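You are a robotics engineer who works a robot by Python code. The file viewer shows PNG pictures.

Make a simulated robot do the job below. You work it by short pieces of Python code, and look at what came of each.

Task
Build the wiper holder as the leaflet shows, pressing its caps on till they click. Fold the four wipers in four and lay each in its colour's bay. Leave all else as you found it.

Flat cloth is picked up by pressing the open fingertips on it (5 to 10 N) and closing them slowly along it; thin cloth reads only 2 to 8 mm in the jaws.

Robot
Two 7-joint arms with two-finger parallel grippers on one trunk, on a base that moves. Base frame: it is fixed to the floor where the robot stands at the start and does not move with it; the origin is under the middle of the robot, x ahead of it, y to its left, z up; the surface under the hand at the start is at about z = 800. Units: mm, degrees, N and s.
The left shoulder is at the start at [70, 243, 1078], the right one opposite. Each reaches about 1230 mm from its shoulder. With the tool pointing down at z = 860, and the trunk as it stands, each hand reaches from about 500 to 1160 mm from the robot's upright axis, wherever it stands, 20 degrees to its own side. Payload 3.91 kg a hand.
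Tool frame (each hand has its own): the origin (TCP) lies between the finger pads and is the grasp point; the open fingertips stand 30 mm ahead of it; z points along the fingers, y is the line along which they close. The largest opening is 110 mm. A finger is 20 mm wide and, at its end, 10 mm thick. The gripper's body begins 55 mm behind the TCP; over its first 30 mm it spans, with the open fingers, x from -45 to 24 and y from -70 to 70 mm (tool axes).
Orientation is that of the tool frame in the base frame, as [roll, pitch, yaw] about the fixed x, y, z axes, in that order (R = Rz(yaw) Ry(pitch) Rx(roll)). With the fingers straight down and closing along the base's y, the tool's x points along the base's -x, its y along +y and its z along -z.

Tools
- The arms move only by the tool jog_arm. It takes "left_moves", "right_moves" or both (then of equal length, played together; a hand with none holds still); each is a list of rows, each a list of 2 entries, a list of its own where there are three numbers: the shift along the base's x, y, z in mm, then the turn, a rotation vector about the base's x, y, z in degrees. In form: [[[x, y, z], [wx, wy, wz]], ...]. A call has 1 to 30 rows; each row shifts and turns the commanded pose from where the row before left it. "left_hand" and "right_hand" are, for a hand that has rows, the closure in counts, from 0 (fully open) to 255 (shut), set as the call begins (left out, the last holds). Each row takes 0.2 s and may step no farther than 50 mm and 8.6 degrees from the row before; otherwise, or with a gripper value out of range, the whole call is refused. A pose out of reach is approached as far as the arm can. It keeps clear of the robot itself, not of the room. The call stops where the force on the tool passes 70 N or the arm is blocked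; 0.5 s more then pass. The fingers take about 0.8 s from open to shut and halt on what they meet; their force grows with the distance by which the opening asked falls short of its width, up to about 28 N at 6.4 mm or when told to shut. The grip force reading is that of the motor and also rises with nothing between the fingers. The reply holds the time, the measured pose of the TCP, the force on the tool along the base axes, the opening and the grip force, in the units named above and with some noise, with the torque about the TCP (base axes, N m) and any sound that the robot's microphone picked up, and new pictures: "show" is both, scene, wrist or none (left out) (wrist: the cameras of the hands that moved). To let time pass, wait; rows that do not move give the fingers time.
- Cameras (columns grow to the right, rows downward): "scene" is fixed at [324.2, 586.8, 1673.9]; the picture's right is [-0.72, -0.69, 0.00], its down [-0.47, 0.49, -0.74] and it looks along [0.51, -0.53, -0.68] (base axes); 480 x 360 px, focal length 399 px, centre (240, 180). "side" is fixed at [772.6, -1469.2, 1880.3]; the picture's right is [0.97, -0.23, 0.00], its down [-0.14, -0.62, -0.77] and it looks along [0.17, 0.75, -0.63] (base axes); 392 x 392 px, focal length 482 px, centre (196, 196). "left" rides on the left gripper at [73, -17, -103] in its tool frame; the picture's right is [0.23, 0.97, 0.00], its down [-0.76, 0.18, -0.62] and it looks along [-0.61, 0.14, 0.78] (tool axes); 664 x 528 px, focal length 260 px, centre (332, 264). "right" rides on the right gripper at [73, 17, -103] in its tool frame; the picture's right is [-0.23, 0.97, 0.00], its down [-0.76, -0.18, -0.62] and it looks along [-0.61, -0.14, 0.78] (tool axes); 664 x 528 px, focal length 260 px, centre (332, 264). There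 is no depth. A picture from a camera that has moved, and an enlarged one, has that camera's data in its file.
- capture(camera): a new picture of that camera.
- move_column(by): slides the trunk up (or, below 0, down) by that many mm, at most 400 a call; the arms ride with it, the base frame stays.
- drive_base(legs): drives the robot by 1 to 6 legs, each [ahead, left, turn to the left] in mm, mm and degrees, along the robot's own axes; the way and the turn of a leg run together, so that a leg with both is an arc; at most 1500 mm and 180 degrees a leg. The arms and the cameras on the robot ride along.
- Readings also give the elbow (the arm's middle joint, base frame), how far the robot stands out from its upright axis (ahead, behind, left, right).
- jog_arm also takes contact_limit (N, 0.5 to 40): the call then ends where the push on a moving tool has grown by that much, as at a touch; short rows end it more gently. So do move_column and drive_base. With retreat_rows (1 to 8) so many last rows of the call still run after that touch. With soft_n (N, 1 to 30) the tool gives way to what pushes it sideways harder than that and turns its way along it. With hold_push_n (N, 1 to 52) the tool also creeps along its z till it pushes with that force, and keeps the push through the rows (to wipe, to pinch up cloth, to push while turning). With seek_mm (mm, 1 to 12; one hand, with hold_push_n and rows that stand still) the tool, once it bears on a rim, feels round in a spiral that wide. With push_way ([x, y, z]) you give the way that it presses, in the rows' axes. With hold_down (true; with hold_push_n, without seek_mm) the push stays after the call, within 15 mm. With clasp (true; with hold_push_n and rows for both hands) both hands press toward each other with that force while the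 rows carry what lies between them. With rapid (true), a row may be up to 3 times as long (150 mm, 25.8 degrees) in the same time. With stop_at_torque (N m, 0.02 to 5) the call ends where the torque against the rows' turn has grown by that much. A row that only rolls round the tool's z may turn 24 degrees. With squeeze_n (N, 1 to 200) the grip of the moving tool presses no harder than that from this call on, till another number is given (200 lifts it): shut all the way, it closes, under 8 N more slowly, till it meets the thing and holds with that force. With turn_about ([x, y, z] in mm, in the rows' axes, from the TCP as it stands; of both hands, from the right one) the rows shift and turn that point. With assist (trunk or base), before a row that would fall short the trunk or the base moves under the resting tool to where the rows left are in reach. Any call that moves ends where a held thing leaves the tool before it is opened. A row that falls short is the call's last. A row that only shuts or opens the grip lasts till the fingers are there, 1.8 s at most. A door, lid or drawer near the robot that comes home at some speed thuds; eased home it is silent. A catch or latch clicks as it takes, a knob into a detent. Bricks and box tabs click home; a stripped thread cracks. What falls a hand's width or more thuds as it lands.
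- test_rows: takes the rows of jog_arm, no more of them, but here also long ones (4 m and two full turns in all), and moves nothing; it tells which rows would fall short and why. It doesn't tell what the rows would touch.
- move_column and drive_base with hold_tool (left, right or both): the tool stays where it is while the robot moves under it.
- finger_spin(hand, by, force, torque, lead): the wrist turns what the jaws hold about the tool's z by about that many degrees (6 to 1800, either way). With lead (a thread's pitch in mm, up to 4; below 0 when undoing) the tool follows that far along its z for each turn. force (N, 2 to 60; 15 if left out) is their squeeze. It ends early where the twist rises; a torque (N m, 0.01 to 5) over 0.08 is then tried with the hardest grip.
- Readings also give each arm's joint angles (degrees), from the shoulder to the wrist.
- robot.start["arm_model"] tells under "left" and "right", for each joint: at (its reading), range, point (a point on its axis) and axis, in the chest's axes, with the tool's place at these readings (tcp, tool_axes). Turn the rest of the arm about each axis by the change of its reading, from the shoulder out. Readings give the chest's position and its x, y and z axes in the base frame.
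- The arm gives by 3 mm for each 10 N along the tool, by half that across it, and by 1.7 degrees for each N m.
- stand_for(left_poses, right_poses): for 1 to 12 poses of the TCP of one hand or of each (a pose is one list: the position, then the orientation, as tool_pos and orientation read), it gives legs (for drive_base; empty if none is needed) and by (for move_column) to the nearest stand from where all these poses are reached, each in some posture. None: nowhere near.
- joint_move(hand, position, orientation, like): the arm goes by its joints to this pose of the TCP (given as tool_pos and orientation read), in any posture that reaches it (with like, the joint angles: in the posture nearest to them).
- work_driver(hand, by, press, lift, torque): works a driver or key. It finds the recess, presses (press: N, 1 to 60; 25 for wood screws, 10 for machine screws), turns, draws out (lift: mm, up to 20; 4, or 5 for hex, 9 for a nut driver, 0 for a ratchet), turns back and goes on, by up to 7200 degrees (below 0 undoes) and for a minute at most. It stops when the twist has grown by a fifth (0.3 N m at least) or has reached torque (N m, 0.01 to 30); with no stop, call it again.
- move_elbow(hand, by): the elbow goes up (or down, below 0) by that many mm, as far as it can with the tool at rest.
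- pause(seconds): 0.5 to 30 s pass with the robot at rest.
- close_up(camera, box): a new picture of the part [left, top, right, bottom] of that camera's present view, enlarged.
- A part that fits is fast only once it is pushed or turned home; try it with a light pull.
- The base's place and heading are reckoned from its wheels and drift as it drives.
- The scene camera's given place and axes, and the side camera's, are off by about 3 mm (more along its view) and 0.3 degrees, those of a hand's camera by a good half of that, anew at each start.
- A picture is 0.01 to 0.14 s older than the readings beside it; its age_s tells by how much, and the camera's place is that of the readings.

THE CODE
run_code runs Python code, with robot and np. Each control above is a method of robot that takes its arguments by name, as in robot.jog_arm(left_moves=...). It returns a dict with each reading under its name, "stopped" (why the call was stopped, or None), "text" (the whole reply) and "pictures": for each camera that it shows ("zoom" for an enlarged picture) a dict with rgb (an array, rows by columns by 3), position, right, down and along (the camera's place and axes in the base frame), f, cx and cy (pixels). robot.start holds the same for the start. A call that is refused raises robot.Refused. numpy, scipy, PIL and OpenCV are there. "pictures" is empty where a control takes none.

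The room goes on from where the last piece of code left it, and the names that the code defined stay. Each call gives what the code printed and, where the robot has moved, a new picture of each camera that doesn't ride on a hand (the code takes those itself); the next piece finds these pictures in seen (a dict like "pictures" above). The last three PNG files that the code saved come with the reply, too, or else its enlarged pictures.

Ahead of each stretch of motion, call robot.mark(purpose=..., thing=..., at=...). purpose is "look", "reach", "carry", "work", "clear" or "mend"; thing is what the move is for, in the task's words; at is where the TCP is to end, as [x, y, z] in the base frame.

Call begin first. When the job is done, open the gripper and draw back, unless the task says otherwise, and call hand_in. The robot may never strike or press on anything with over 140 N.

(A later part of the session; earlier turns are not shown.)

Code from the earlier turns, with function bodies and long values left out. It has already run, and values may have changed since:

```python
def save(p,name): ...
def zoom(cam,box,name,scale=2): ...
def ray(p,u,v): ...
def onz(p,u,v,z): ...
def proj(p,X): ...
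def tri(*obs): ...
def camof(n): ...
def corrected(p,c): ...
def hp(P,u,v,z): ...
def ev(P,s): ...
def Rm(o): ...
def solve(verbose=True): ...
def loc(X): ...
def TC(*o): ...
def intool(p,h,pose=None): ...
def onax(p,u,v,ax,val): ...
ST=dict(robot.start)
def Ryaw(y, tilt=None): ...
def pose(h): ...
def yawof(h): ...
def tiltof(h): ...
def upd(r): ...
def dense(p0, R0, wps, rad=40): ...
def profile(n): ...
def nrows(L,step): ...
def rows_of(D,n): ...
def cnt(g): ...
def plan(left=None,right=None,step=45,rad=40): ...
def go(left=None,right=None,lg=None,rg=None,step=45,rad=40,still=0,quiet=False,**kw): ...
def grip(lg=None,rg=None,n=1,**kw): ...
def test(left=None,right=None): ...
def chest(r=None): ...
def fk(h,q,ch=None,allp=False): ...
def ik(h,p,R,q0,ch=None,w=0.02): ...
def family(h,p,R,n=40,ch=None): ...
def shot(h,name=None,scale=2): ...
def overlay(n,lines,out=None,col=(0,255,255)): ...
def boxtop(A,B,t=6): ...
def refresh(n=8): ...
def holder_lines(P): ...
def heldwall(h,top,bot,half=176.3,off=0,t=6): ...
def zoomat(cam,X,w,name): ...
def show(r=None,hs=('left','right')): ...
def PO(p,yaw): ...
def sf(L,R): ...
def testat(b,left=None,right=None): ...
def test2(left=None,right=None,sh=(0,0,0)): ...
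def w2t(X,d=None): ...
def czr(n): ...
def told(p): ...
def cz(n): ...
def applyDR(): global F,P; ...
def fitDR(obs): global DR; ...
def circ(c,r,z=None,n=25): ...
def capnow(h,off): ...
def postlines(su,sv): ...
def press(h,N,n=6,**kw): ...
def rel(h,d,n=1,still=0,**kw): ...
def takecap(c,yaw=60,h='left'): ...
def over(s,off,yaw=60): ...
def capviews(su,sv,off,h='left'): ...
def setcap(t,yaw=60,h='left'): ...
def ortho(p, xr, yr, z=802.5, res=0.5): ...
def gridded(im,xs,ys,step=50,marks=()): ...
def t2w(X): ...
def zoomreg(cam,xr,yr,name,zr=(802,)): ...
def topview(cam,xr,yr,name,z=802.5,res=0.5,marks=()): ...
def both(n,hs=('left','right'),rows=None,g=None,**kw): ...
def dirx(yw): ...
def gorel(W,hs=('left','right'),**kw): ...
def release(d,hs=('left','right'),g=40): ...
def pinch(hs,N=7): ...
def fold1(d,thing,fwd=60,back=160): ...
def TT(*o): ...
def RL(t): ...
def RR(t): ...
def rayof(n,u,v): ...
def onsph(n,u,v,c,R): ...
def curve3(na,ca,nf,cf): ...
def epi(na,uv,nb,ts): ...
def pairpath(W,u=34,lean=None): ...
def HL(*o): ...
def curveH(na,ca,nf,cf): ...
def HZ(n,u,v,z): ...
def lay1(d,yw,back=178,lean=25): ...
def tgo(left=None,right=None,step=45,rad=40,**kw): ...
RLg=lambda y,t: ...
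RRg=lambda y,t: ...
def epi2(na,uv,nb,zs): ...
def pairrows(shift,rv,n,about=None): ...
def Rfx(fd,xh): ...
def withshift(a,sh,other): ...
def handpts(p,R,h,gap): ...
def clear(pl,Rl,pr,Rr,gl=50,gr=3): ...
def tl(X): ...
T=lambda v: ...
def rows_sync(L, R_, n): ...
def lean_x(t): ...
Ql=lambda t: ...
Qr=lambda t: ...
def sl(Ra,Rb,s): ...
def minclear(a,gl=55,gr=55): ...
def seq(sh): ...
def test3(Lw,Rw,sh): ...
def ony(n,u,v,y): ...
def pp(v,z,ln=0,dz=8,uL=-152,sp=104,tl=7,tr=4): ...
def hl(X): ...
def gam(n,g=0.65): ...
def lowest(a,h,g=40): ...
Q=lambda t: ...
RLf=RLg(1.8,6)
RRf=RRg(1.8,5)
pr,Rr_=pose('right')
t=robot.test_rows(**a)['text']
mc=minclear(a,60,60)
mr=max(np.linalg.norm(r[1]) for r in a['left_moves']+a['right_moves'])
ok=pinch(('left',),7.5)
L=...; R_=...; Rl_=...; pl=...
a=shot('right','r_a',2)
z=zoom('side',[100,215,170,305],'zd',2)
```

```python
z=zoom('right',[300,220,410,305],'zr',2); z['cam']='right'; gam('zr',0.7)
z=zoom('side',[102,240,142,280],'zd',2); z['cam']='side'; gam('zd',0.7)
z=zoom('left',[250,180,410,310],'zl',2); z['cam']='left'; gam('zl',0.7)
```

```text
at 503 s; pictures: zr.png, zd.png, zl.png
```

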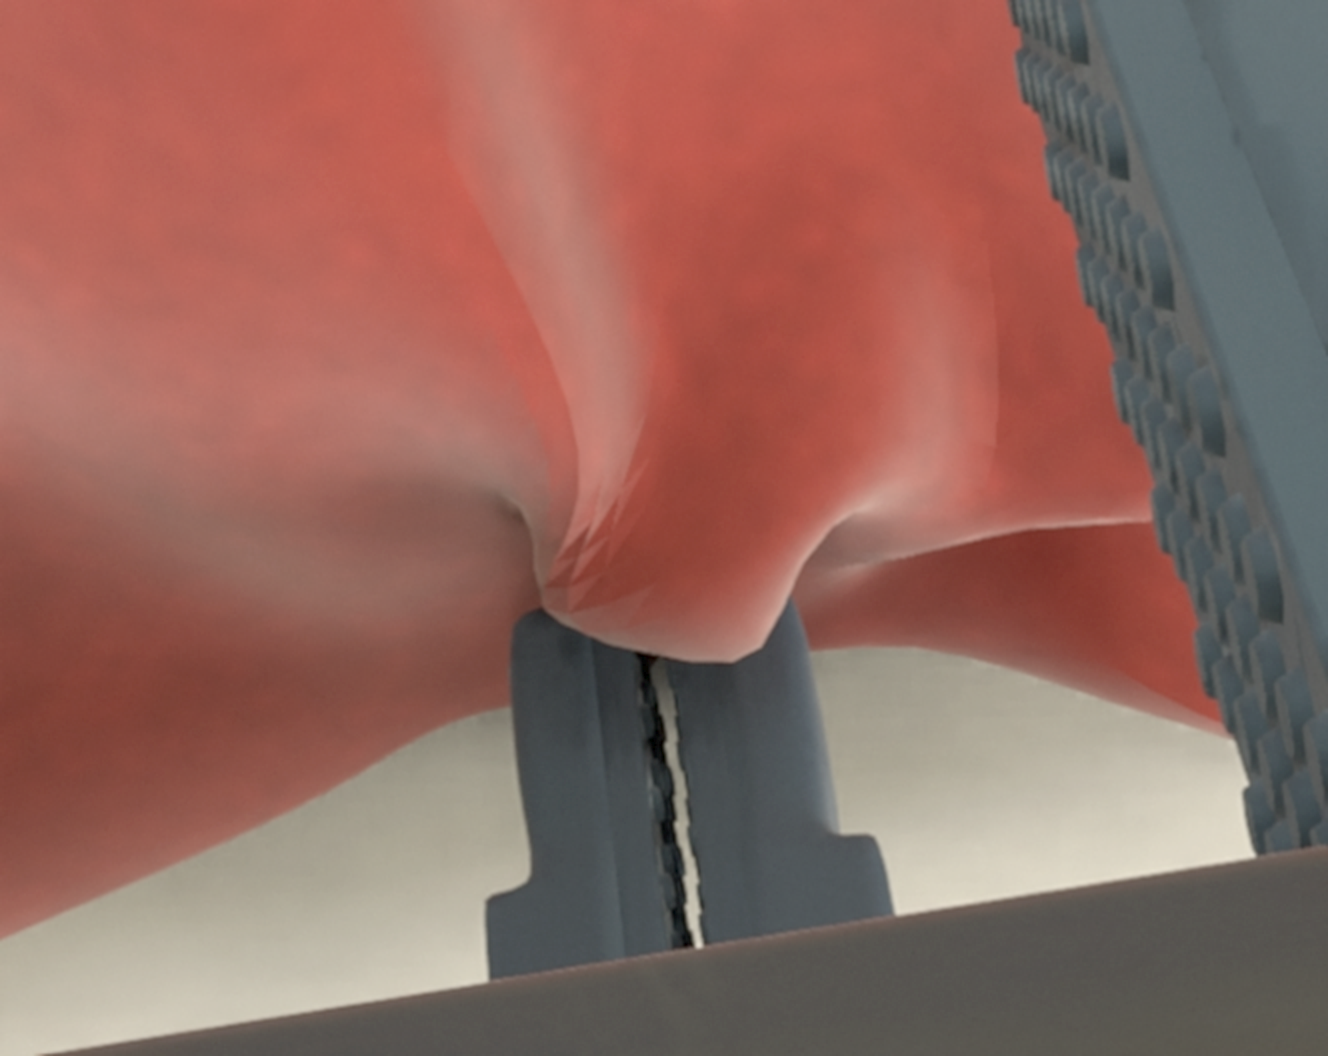

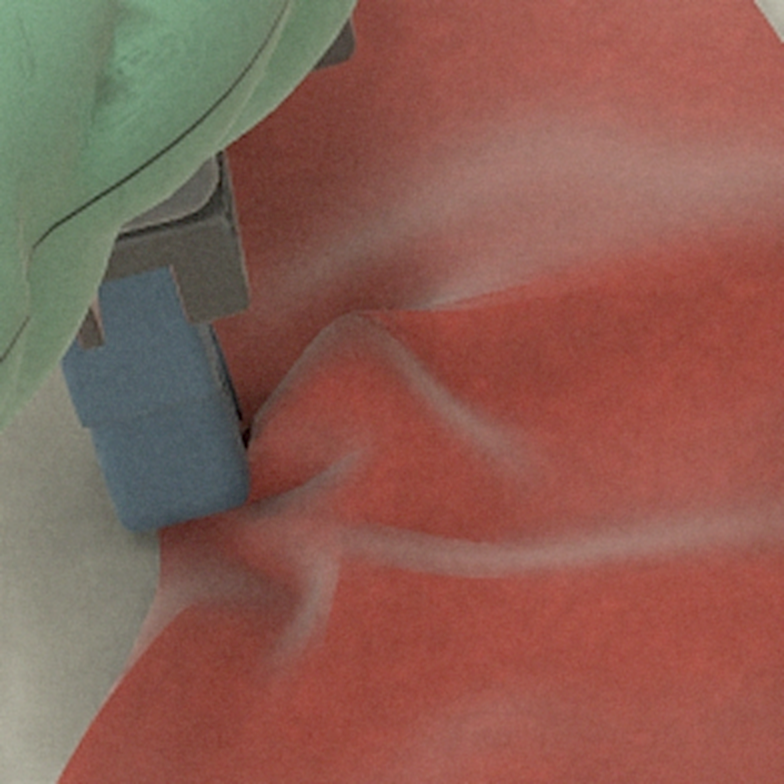

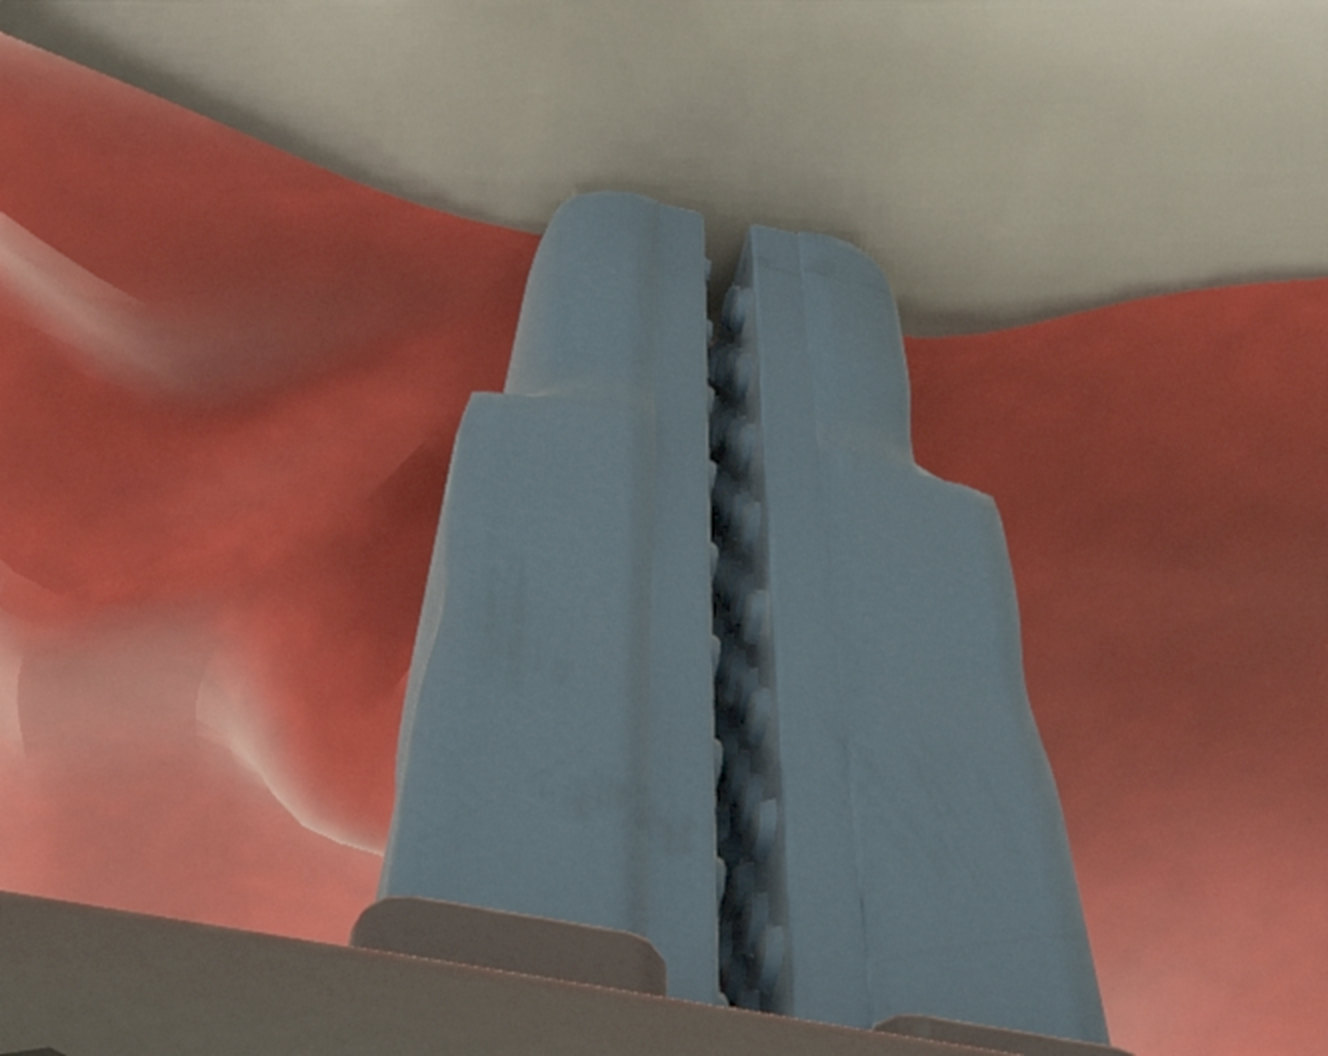

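```python
robot.mark(purpose='mend',thing='red wiper',at=[754,-440,832])
r=both(2,('left',),g=48,hold_push_n=6)
a=shot('right','r_a',2); b=shot('left','l_a',2)
z=zoom('side',[100,215,170,305],'zd',2); z['cam']='side'
```

```text
left [ 745.9 -439.9  831.2] yaw 1.90 tilt [0.11, -6.19] F [0.7, -0.3, 7.0] M [-0.15, 0.02, -0.01] gap 47.9 gf 0.1 q [105, -1, -109, 104, -86, 69, -76] elb [760.0, 29.0, 1206.0]
  clock 504.0 stopped None ['left_mean force: [0.22, 1.14, 5.81]', 'right_mean force: [0.29, 0.32, 0.17]']
at 504 s; pictures: scene, side, r_a.png, l_a.png, zd.png
```

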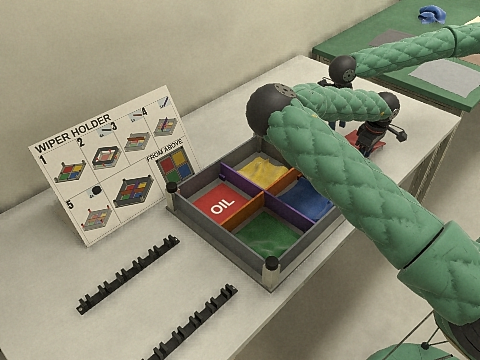

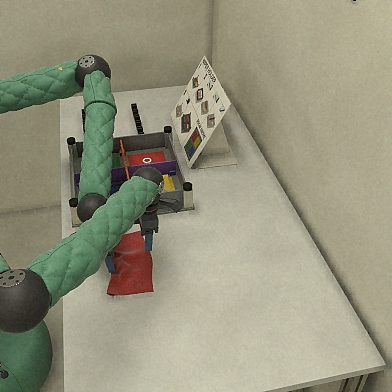

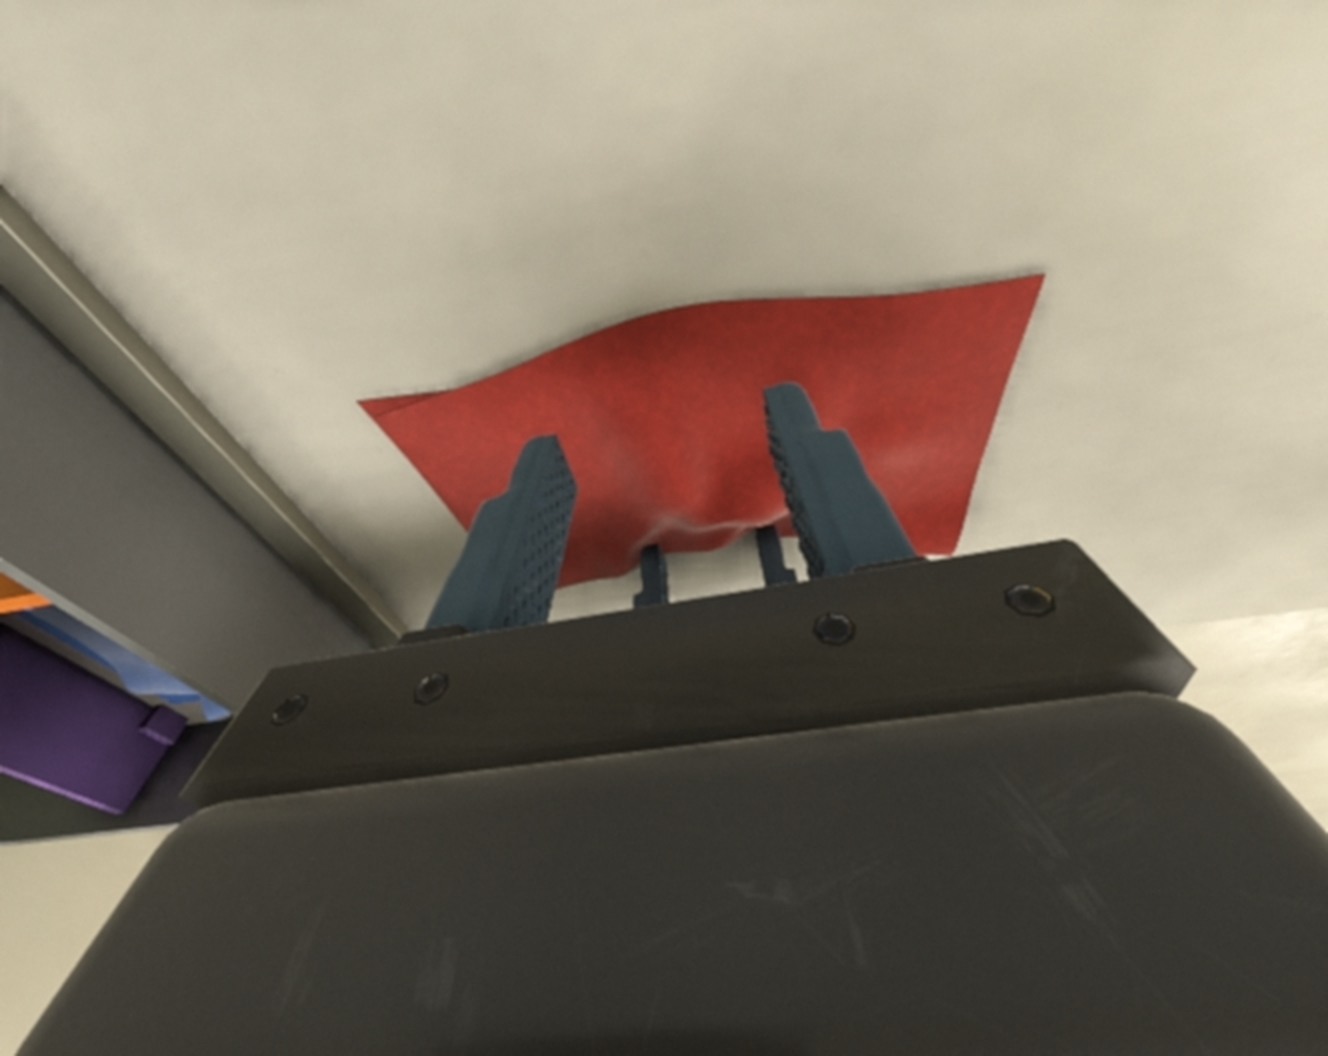

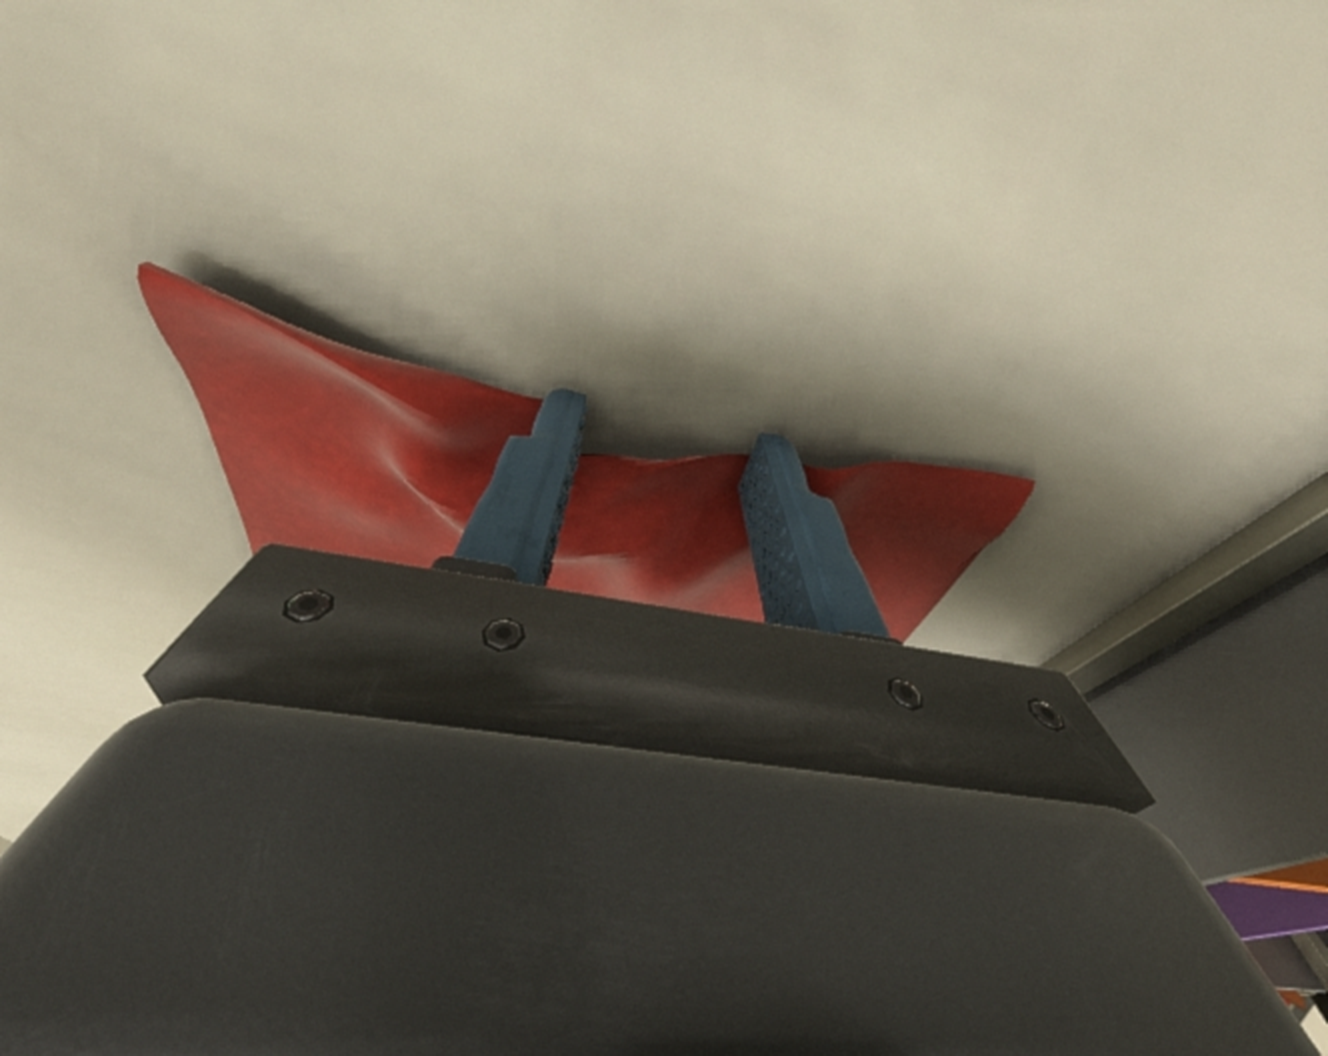

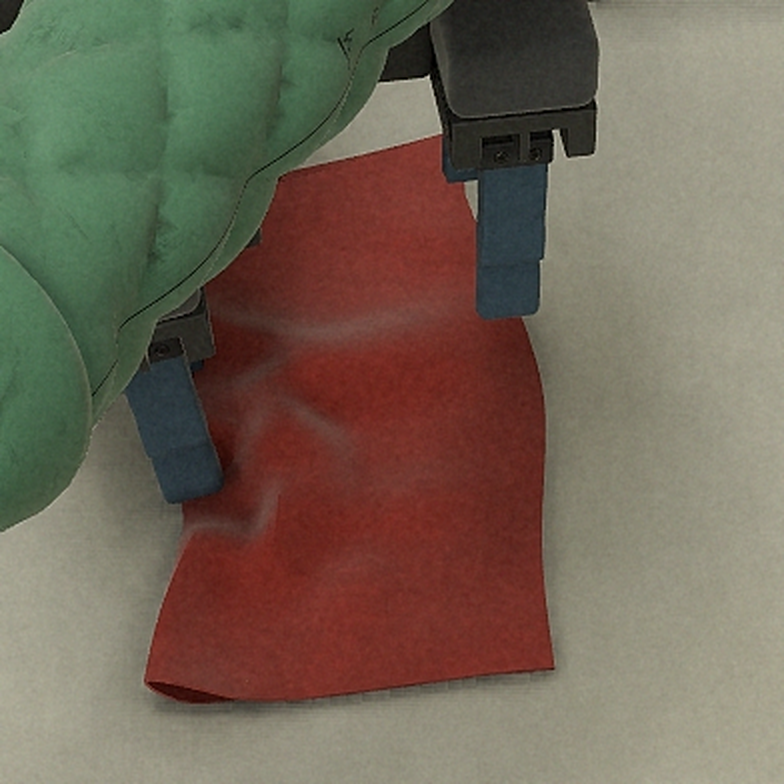

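```python
print('crease-',TC(('l_a',140,266),('r_a',954,554)),TC(('l_a',140,266),('zd',146,682)))
print('free+ bot',onz(cz('r_a'),357,402,802).round(1),'top',onz(cz('r_a'),374,417,804).round(1),'free-',onz(cz('r_a'),1045,274,803).round(1))
for z in(804,808,812): print(z,onz(cz('l_a'),1034,482,z).round(1))
for u,v in[(400,362),(480,382),(540,400),(585,453),(660,460),(740,455),(810,468),(900,462)]: print('crease',onz(cz('l_a'),u,v,803).round(1))
for u,v in[(560,346),(640,316),(720,301),(800,297)]: print('free',onz(cz('r_a'),u,v,804).round())
z=zoom('left',[240,170,440,310],'zl',2); z['cam']='left'; gam('zl',0.7)
```

```text
crease- (array([ 728.3, -561.3,  813.3]), [1.3, 1.3]) (array([ 726.9, -559.2,  813.8]), [0.7, 0.7])
free+ bot [ 861.4 -314.   802. ] top [ 854.7 -318.2  804. ] free- [ 857.7 -574.5  803. ]
804 [ 730.5 -332.7  804. ]
808 [ 728.2 -336.9  808. ]
812 [ 726.  -341.1  812. ]
crease [ 742.5 -512.8  803. ]
crease [ 742.6 -492.7  803. ]
crease [ 743.7 -476.9  803. ]
crease [ 757.8 -462.5  803. ]
crease [ 754.2 -440.8  803. ]
crease [ 745.9 -418.9  803. ]
crease [ 744.7 -397.5  803. ]
crease [ 735.4 -373.6  803. ]
free [ 868. -402.  804.]
free [ 873. -433.  804.]
free [ 872. -462.  804.]
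free [ 868. -490.  804.]
at 504 s; pictures: zl.png
```

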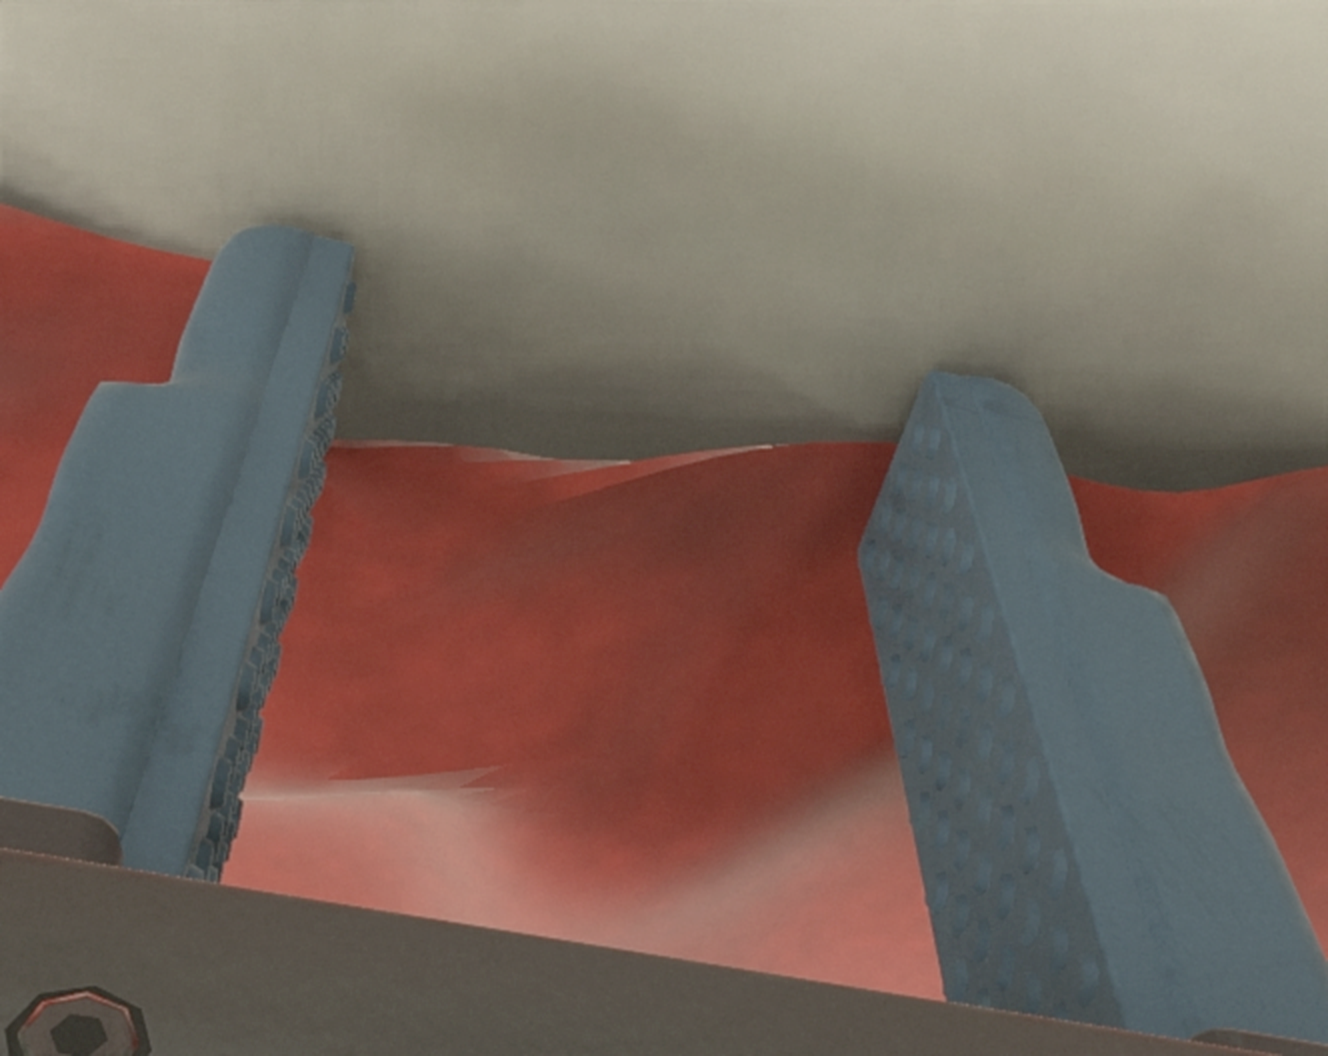

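```python
z=zoom('right',[280,230,420,310],'zr',2); z['cam']='right'; gam('zr',0.7)
tcp=np.zeros(3)
c=curve3('l_a',[(590,454),(620,456),(660,460),(700,457),(735,455)],'r_a',[(790,536),(757,530),(740,538),(720,549),(690,552),(665,553),(640,565),(620,576),(562,586)])
c=curve3('l_a',[(815,468),(850,465),(900,462),(960,468)],'r_a',[(665,553),(640,565),(620,576),(562,586),(520,595)])
c=curve3('l_a',[(300,330),(400,362),(480,382),(535,400)],'zd',[(146,682),(160,610),(178,555),(185,525),(183,505)])
z=zoom('scene',[335,115,395,170],'zs',2); z['cam']='scene'; gam('zs',0.7)
```

```text
[ 756. -461.  806.] [0.0, 0.0]
[ 753. -453.  807.] [0.0, 0.0]
[ 751. -441.  807.] [0.0, 0.0]
[ 749. -430.  804.] [0.1, 0.1]
[ 747. -420.  801.] [0.0, 0.0]
[ 743. -397.  806.] [0.0, 0.0]
[ 739. -388.  805.] [0.1, 0.1]
[ 736. -373.  802.] [0.0, 0.0]
[ 734. -354.  801.] [0.0, 0.0]
[ 733. -529.  814.] [0.0, 0.0]
[ 738. -510.  809.] [0.0, 0.0]
[ 742. -492.  804.] [0.0, 0.0]
[ 744. -478.  804.] [0.0, 0.0]
at 504 s; pictures: zr.png, zs.png
```

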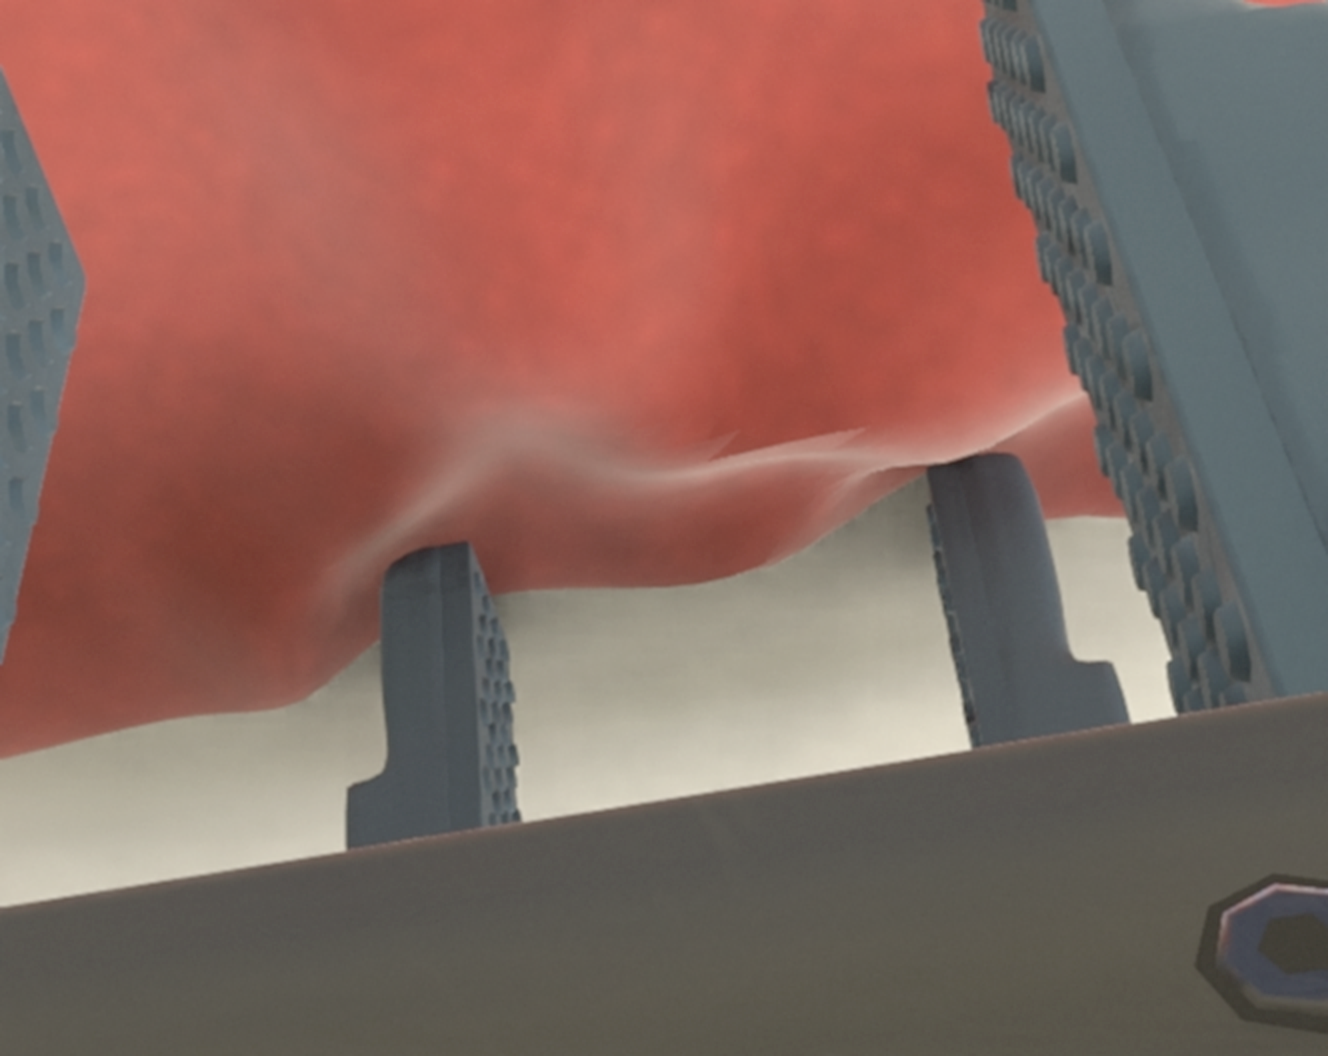

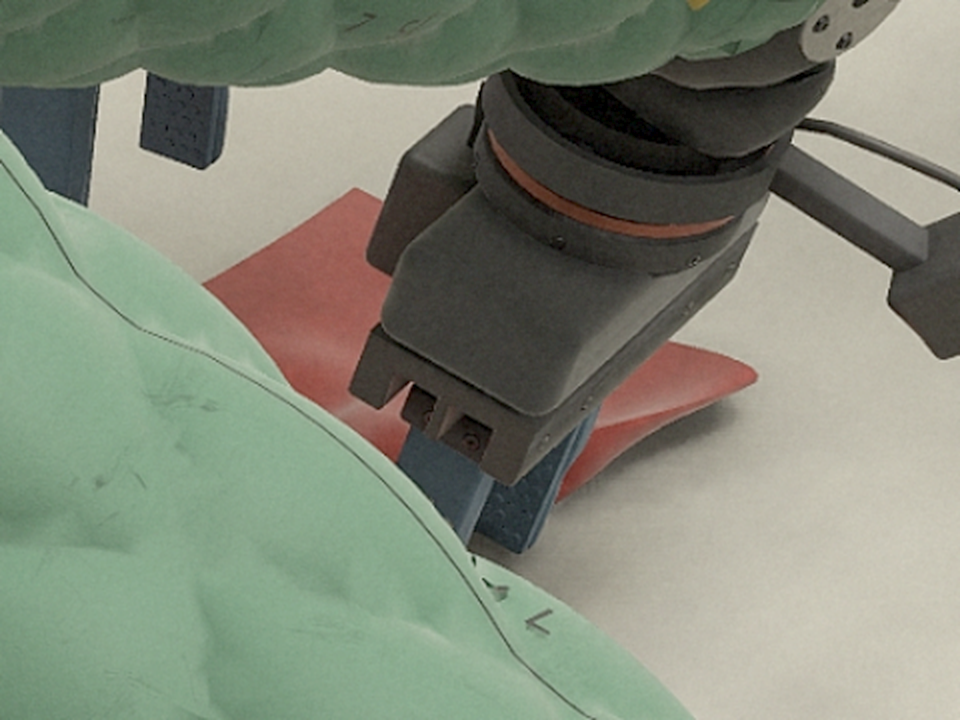

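```python
pl,Rl_=pose('left')
r=tgo(left=[(pl+[0,0,14],None,4),(np.array([742,-448,866.]),RLg(1.8,4))],step=14,still=2)
a=shot('right','r_a',2); b=shot('left','l_a',2)
z=zoom('side',[100,215,170,305],'zd',2); z['cam']='side'
```

```text
left [ 742.2 -447.8  863.7] yaw 1.80 tilt [0.02, -3.8] F [0.4, 0.4, 0.5] M [-0.03, 0.06, -0.01] gap 48.2 gf 0.1 q [105, -1, -106, 103, -82, 72, -78] elb [758.0, 31.0, 1215.0]
  clock 505.4 stopped None ['left_mean force: [0.33, 0.67, 0.56]', 'right_mean force: [0.54, 0.41, 0.0]']
at 505 s; pictures: scene, side, r_a.png, l_a.png, zd.png
```

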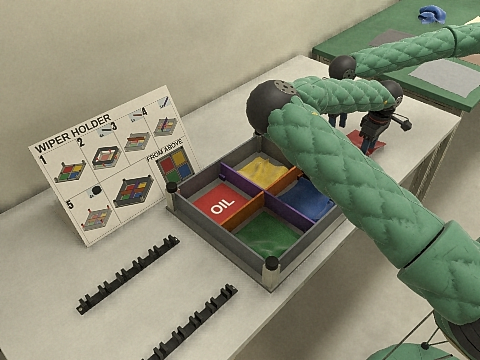

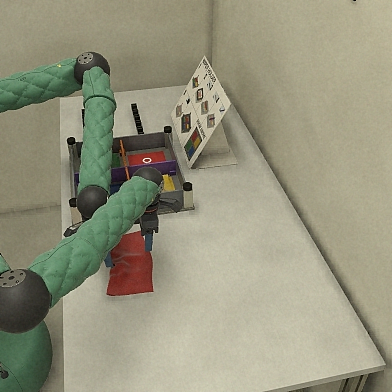

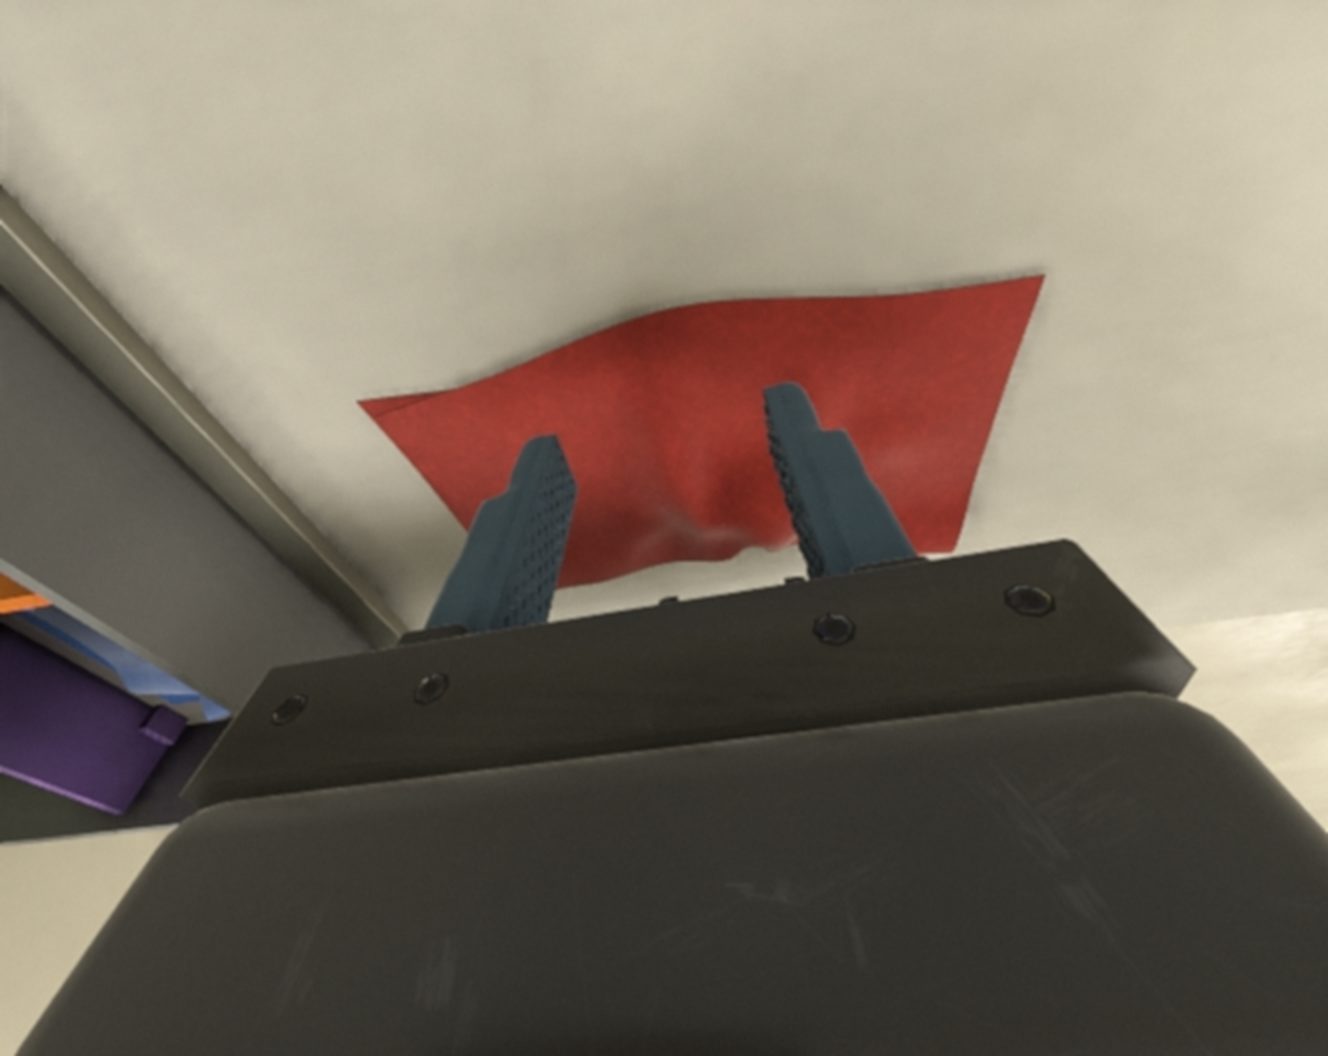

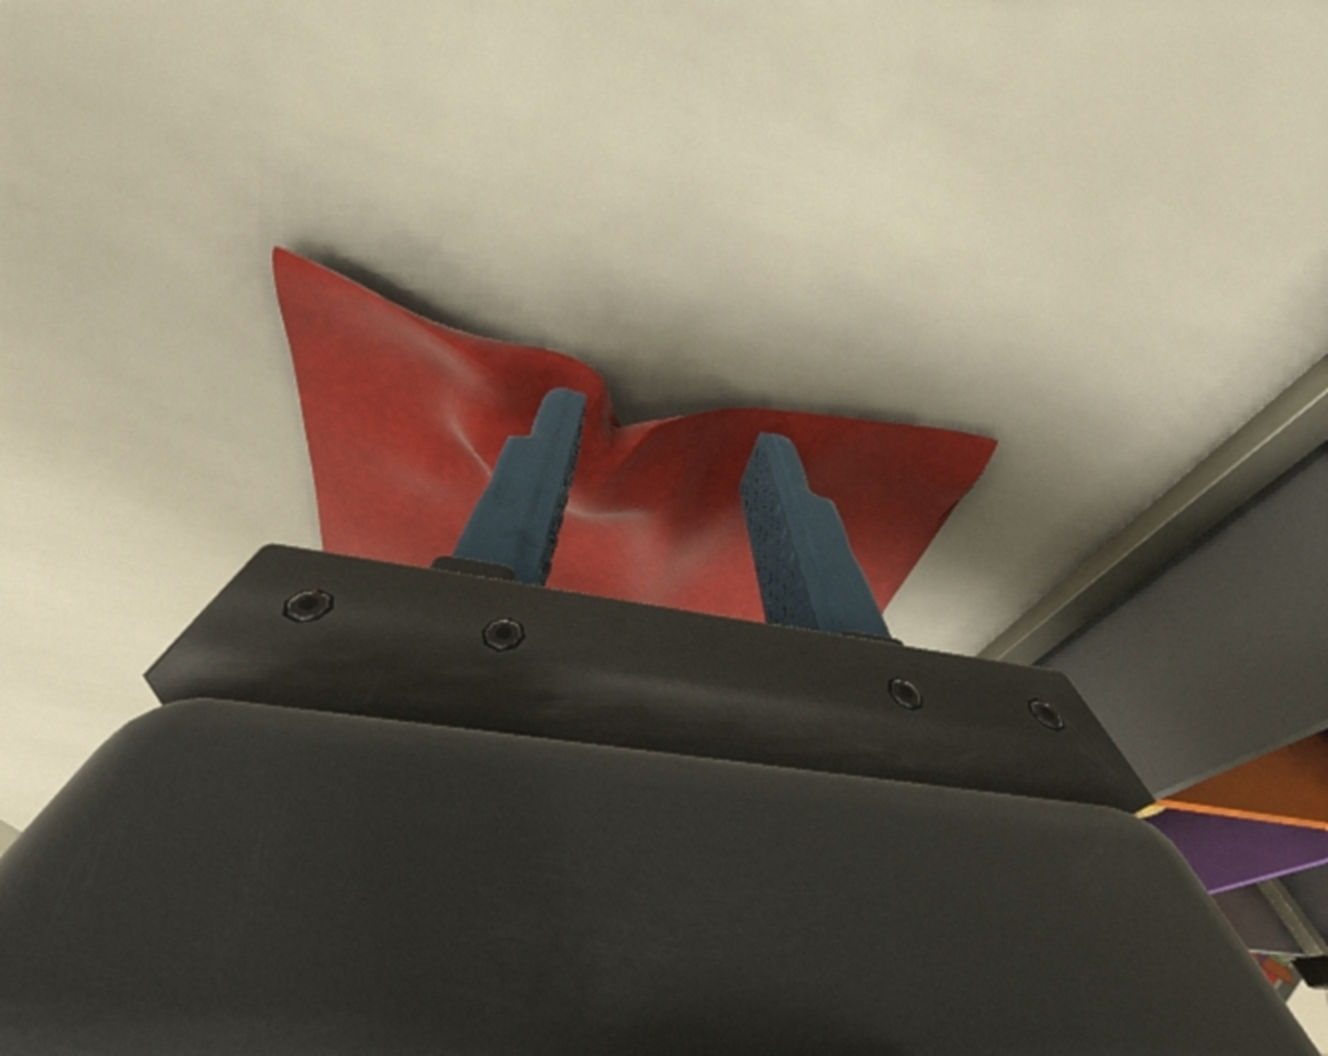

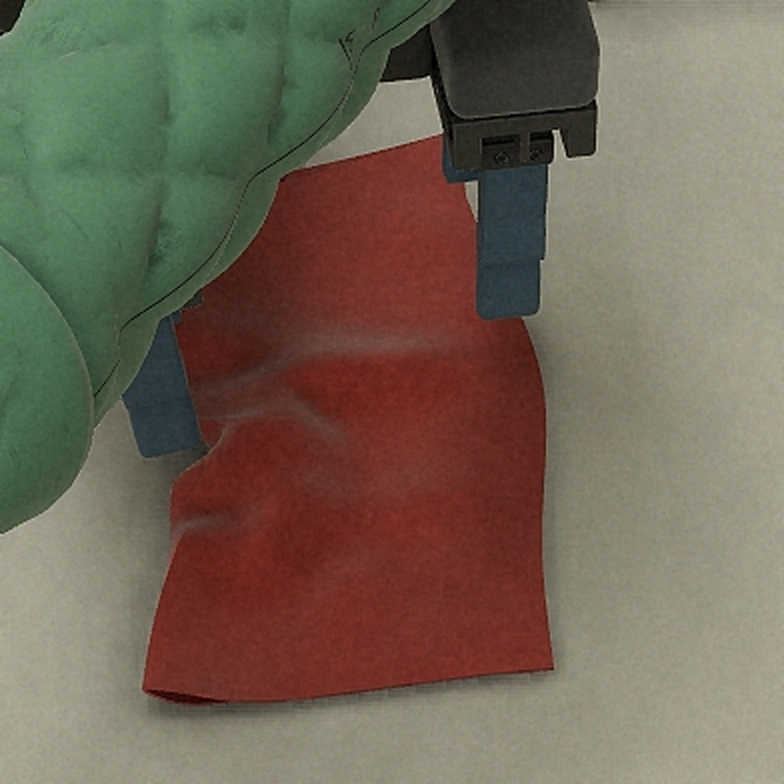

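```python
z=zoom('left',[220,150,440,310],'zl',2); z['cam']='left'; gam('zl',0.7)
z=zoom('side',[105,250,140,285],'zd2',2); z['cam']='side'; gam('zd2',0.7)
z=zoom('right',[280,225,420,305],'zr',2); z['cam']='right'; gam('zr',0.7)
print('ends',TC(('l_a',275,248),('r_a',954,552)),onz(cz('l_a'),998,440,804).round())
c=curve3('l_a',[(350,285),(430,322),(500,342),(560,352),(595,370),(608,400),(618,427)],'zd',[(143,690),(152,630),(170,560),(172,500),(185,470),(210,452)])
c=curve3('l_a',[(618,427),(650,421),(700,412),(750,408),(820,415),(900,425)],'r_a',[(795,543),(770,550),(748,548),(730,560),(680,562),(630,573),(562,588),(520,597)])
```

```text
ends (array([ 727.4, -562.2,  811.3]), [1.3, 1.3]) [ 730. -332.  804.]
[ 730. -540.  816.] [0.0, 0.0]
[ 735. -520.  814.] [0.0, 0.0]
[ 738. -502.  809.] [0.0, 0.0]
[ 739. -485.  804.] [0.0, 0.0]
[ 741. -473.  805.] [0.0, 0.0]
[ 748. -467.  811.] [0.0, 0.0]
[ 755. -462.  812.] [0.6, 0.6]
[ 755. -462.  814.] [0.0, 0.0]
[ 750. -452.  814.] [0.0, 0.0]
[ 745. -437.  809.] [0.1, 0.1]
[ 742. -420.  804.] [0.1, 0.1]
[ 738. -396.  803.] [0.0, 0.0]
[ 735. -367.  802.] [0.1, 0.1]
at 505 s; pictures: zl.png, zd2.png, zr.png
```

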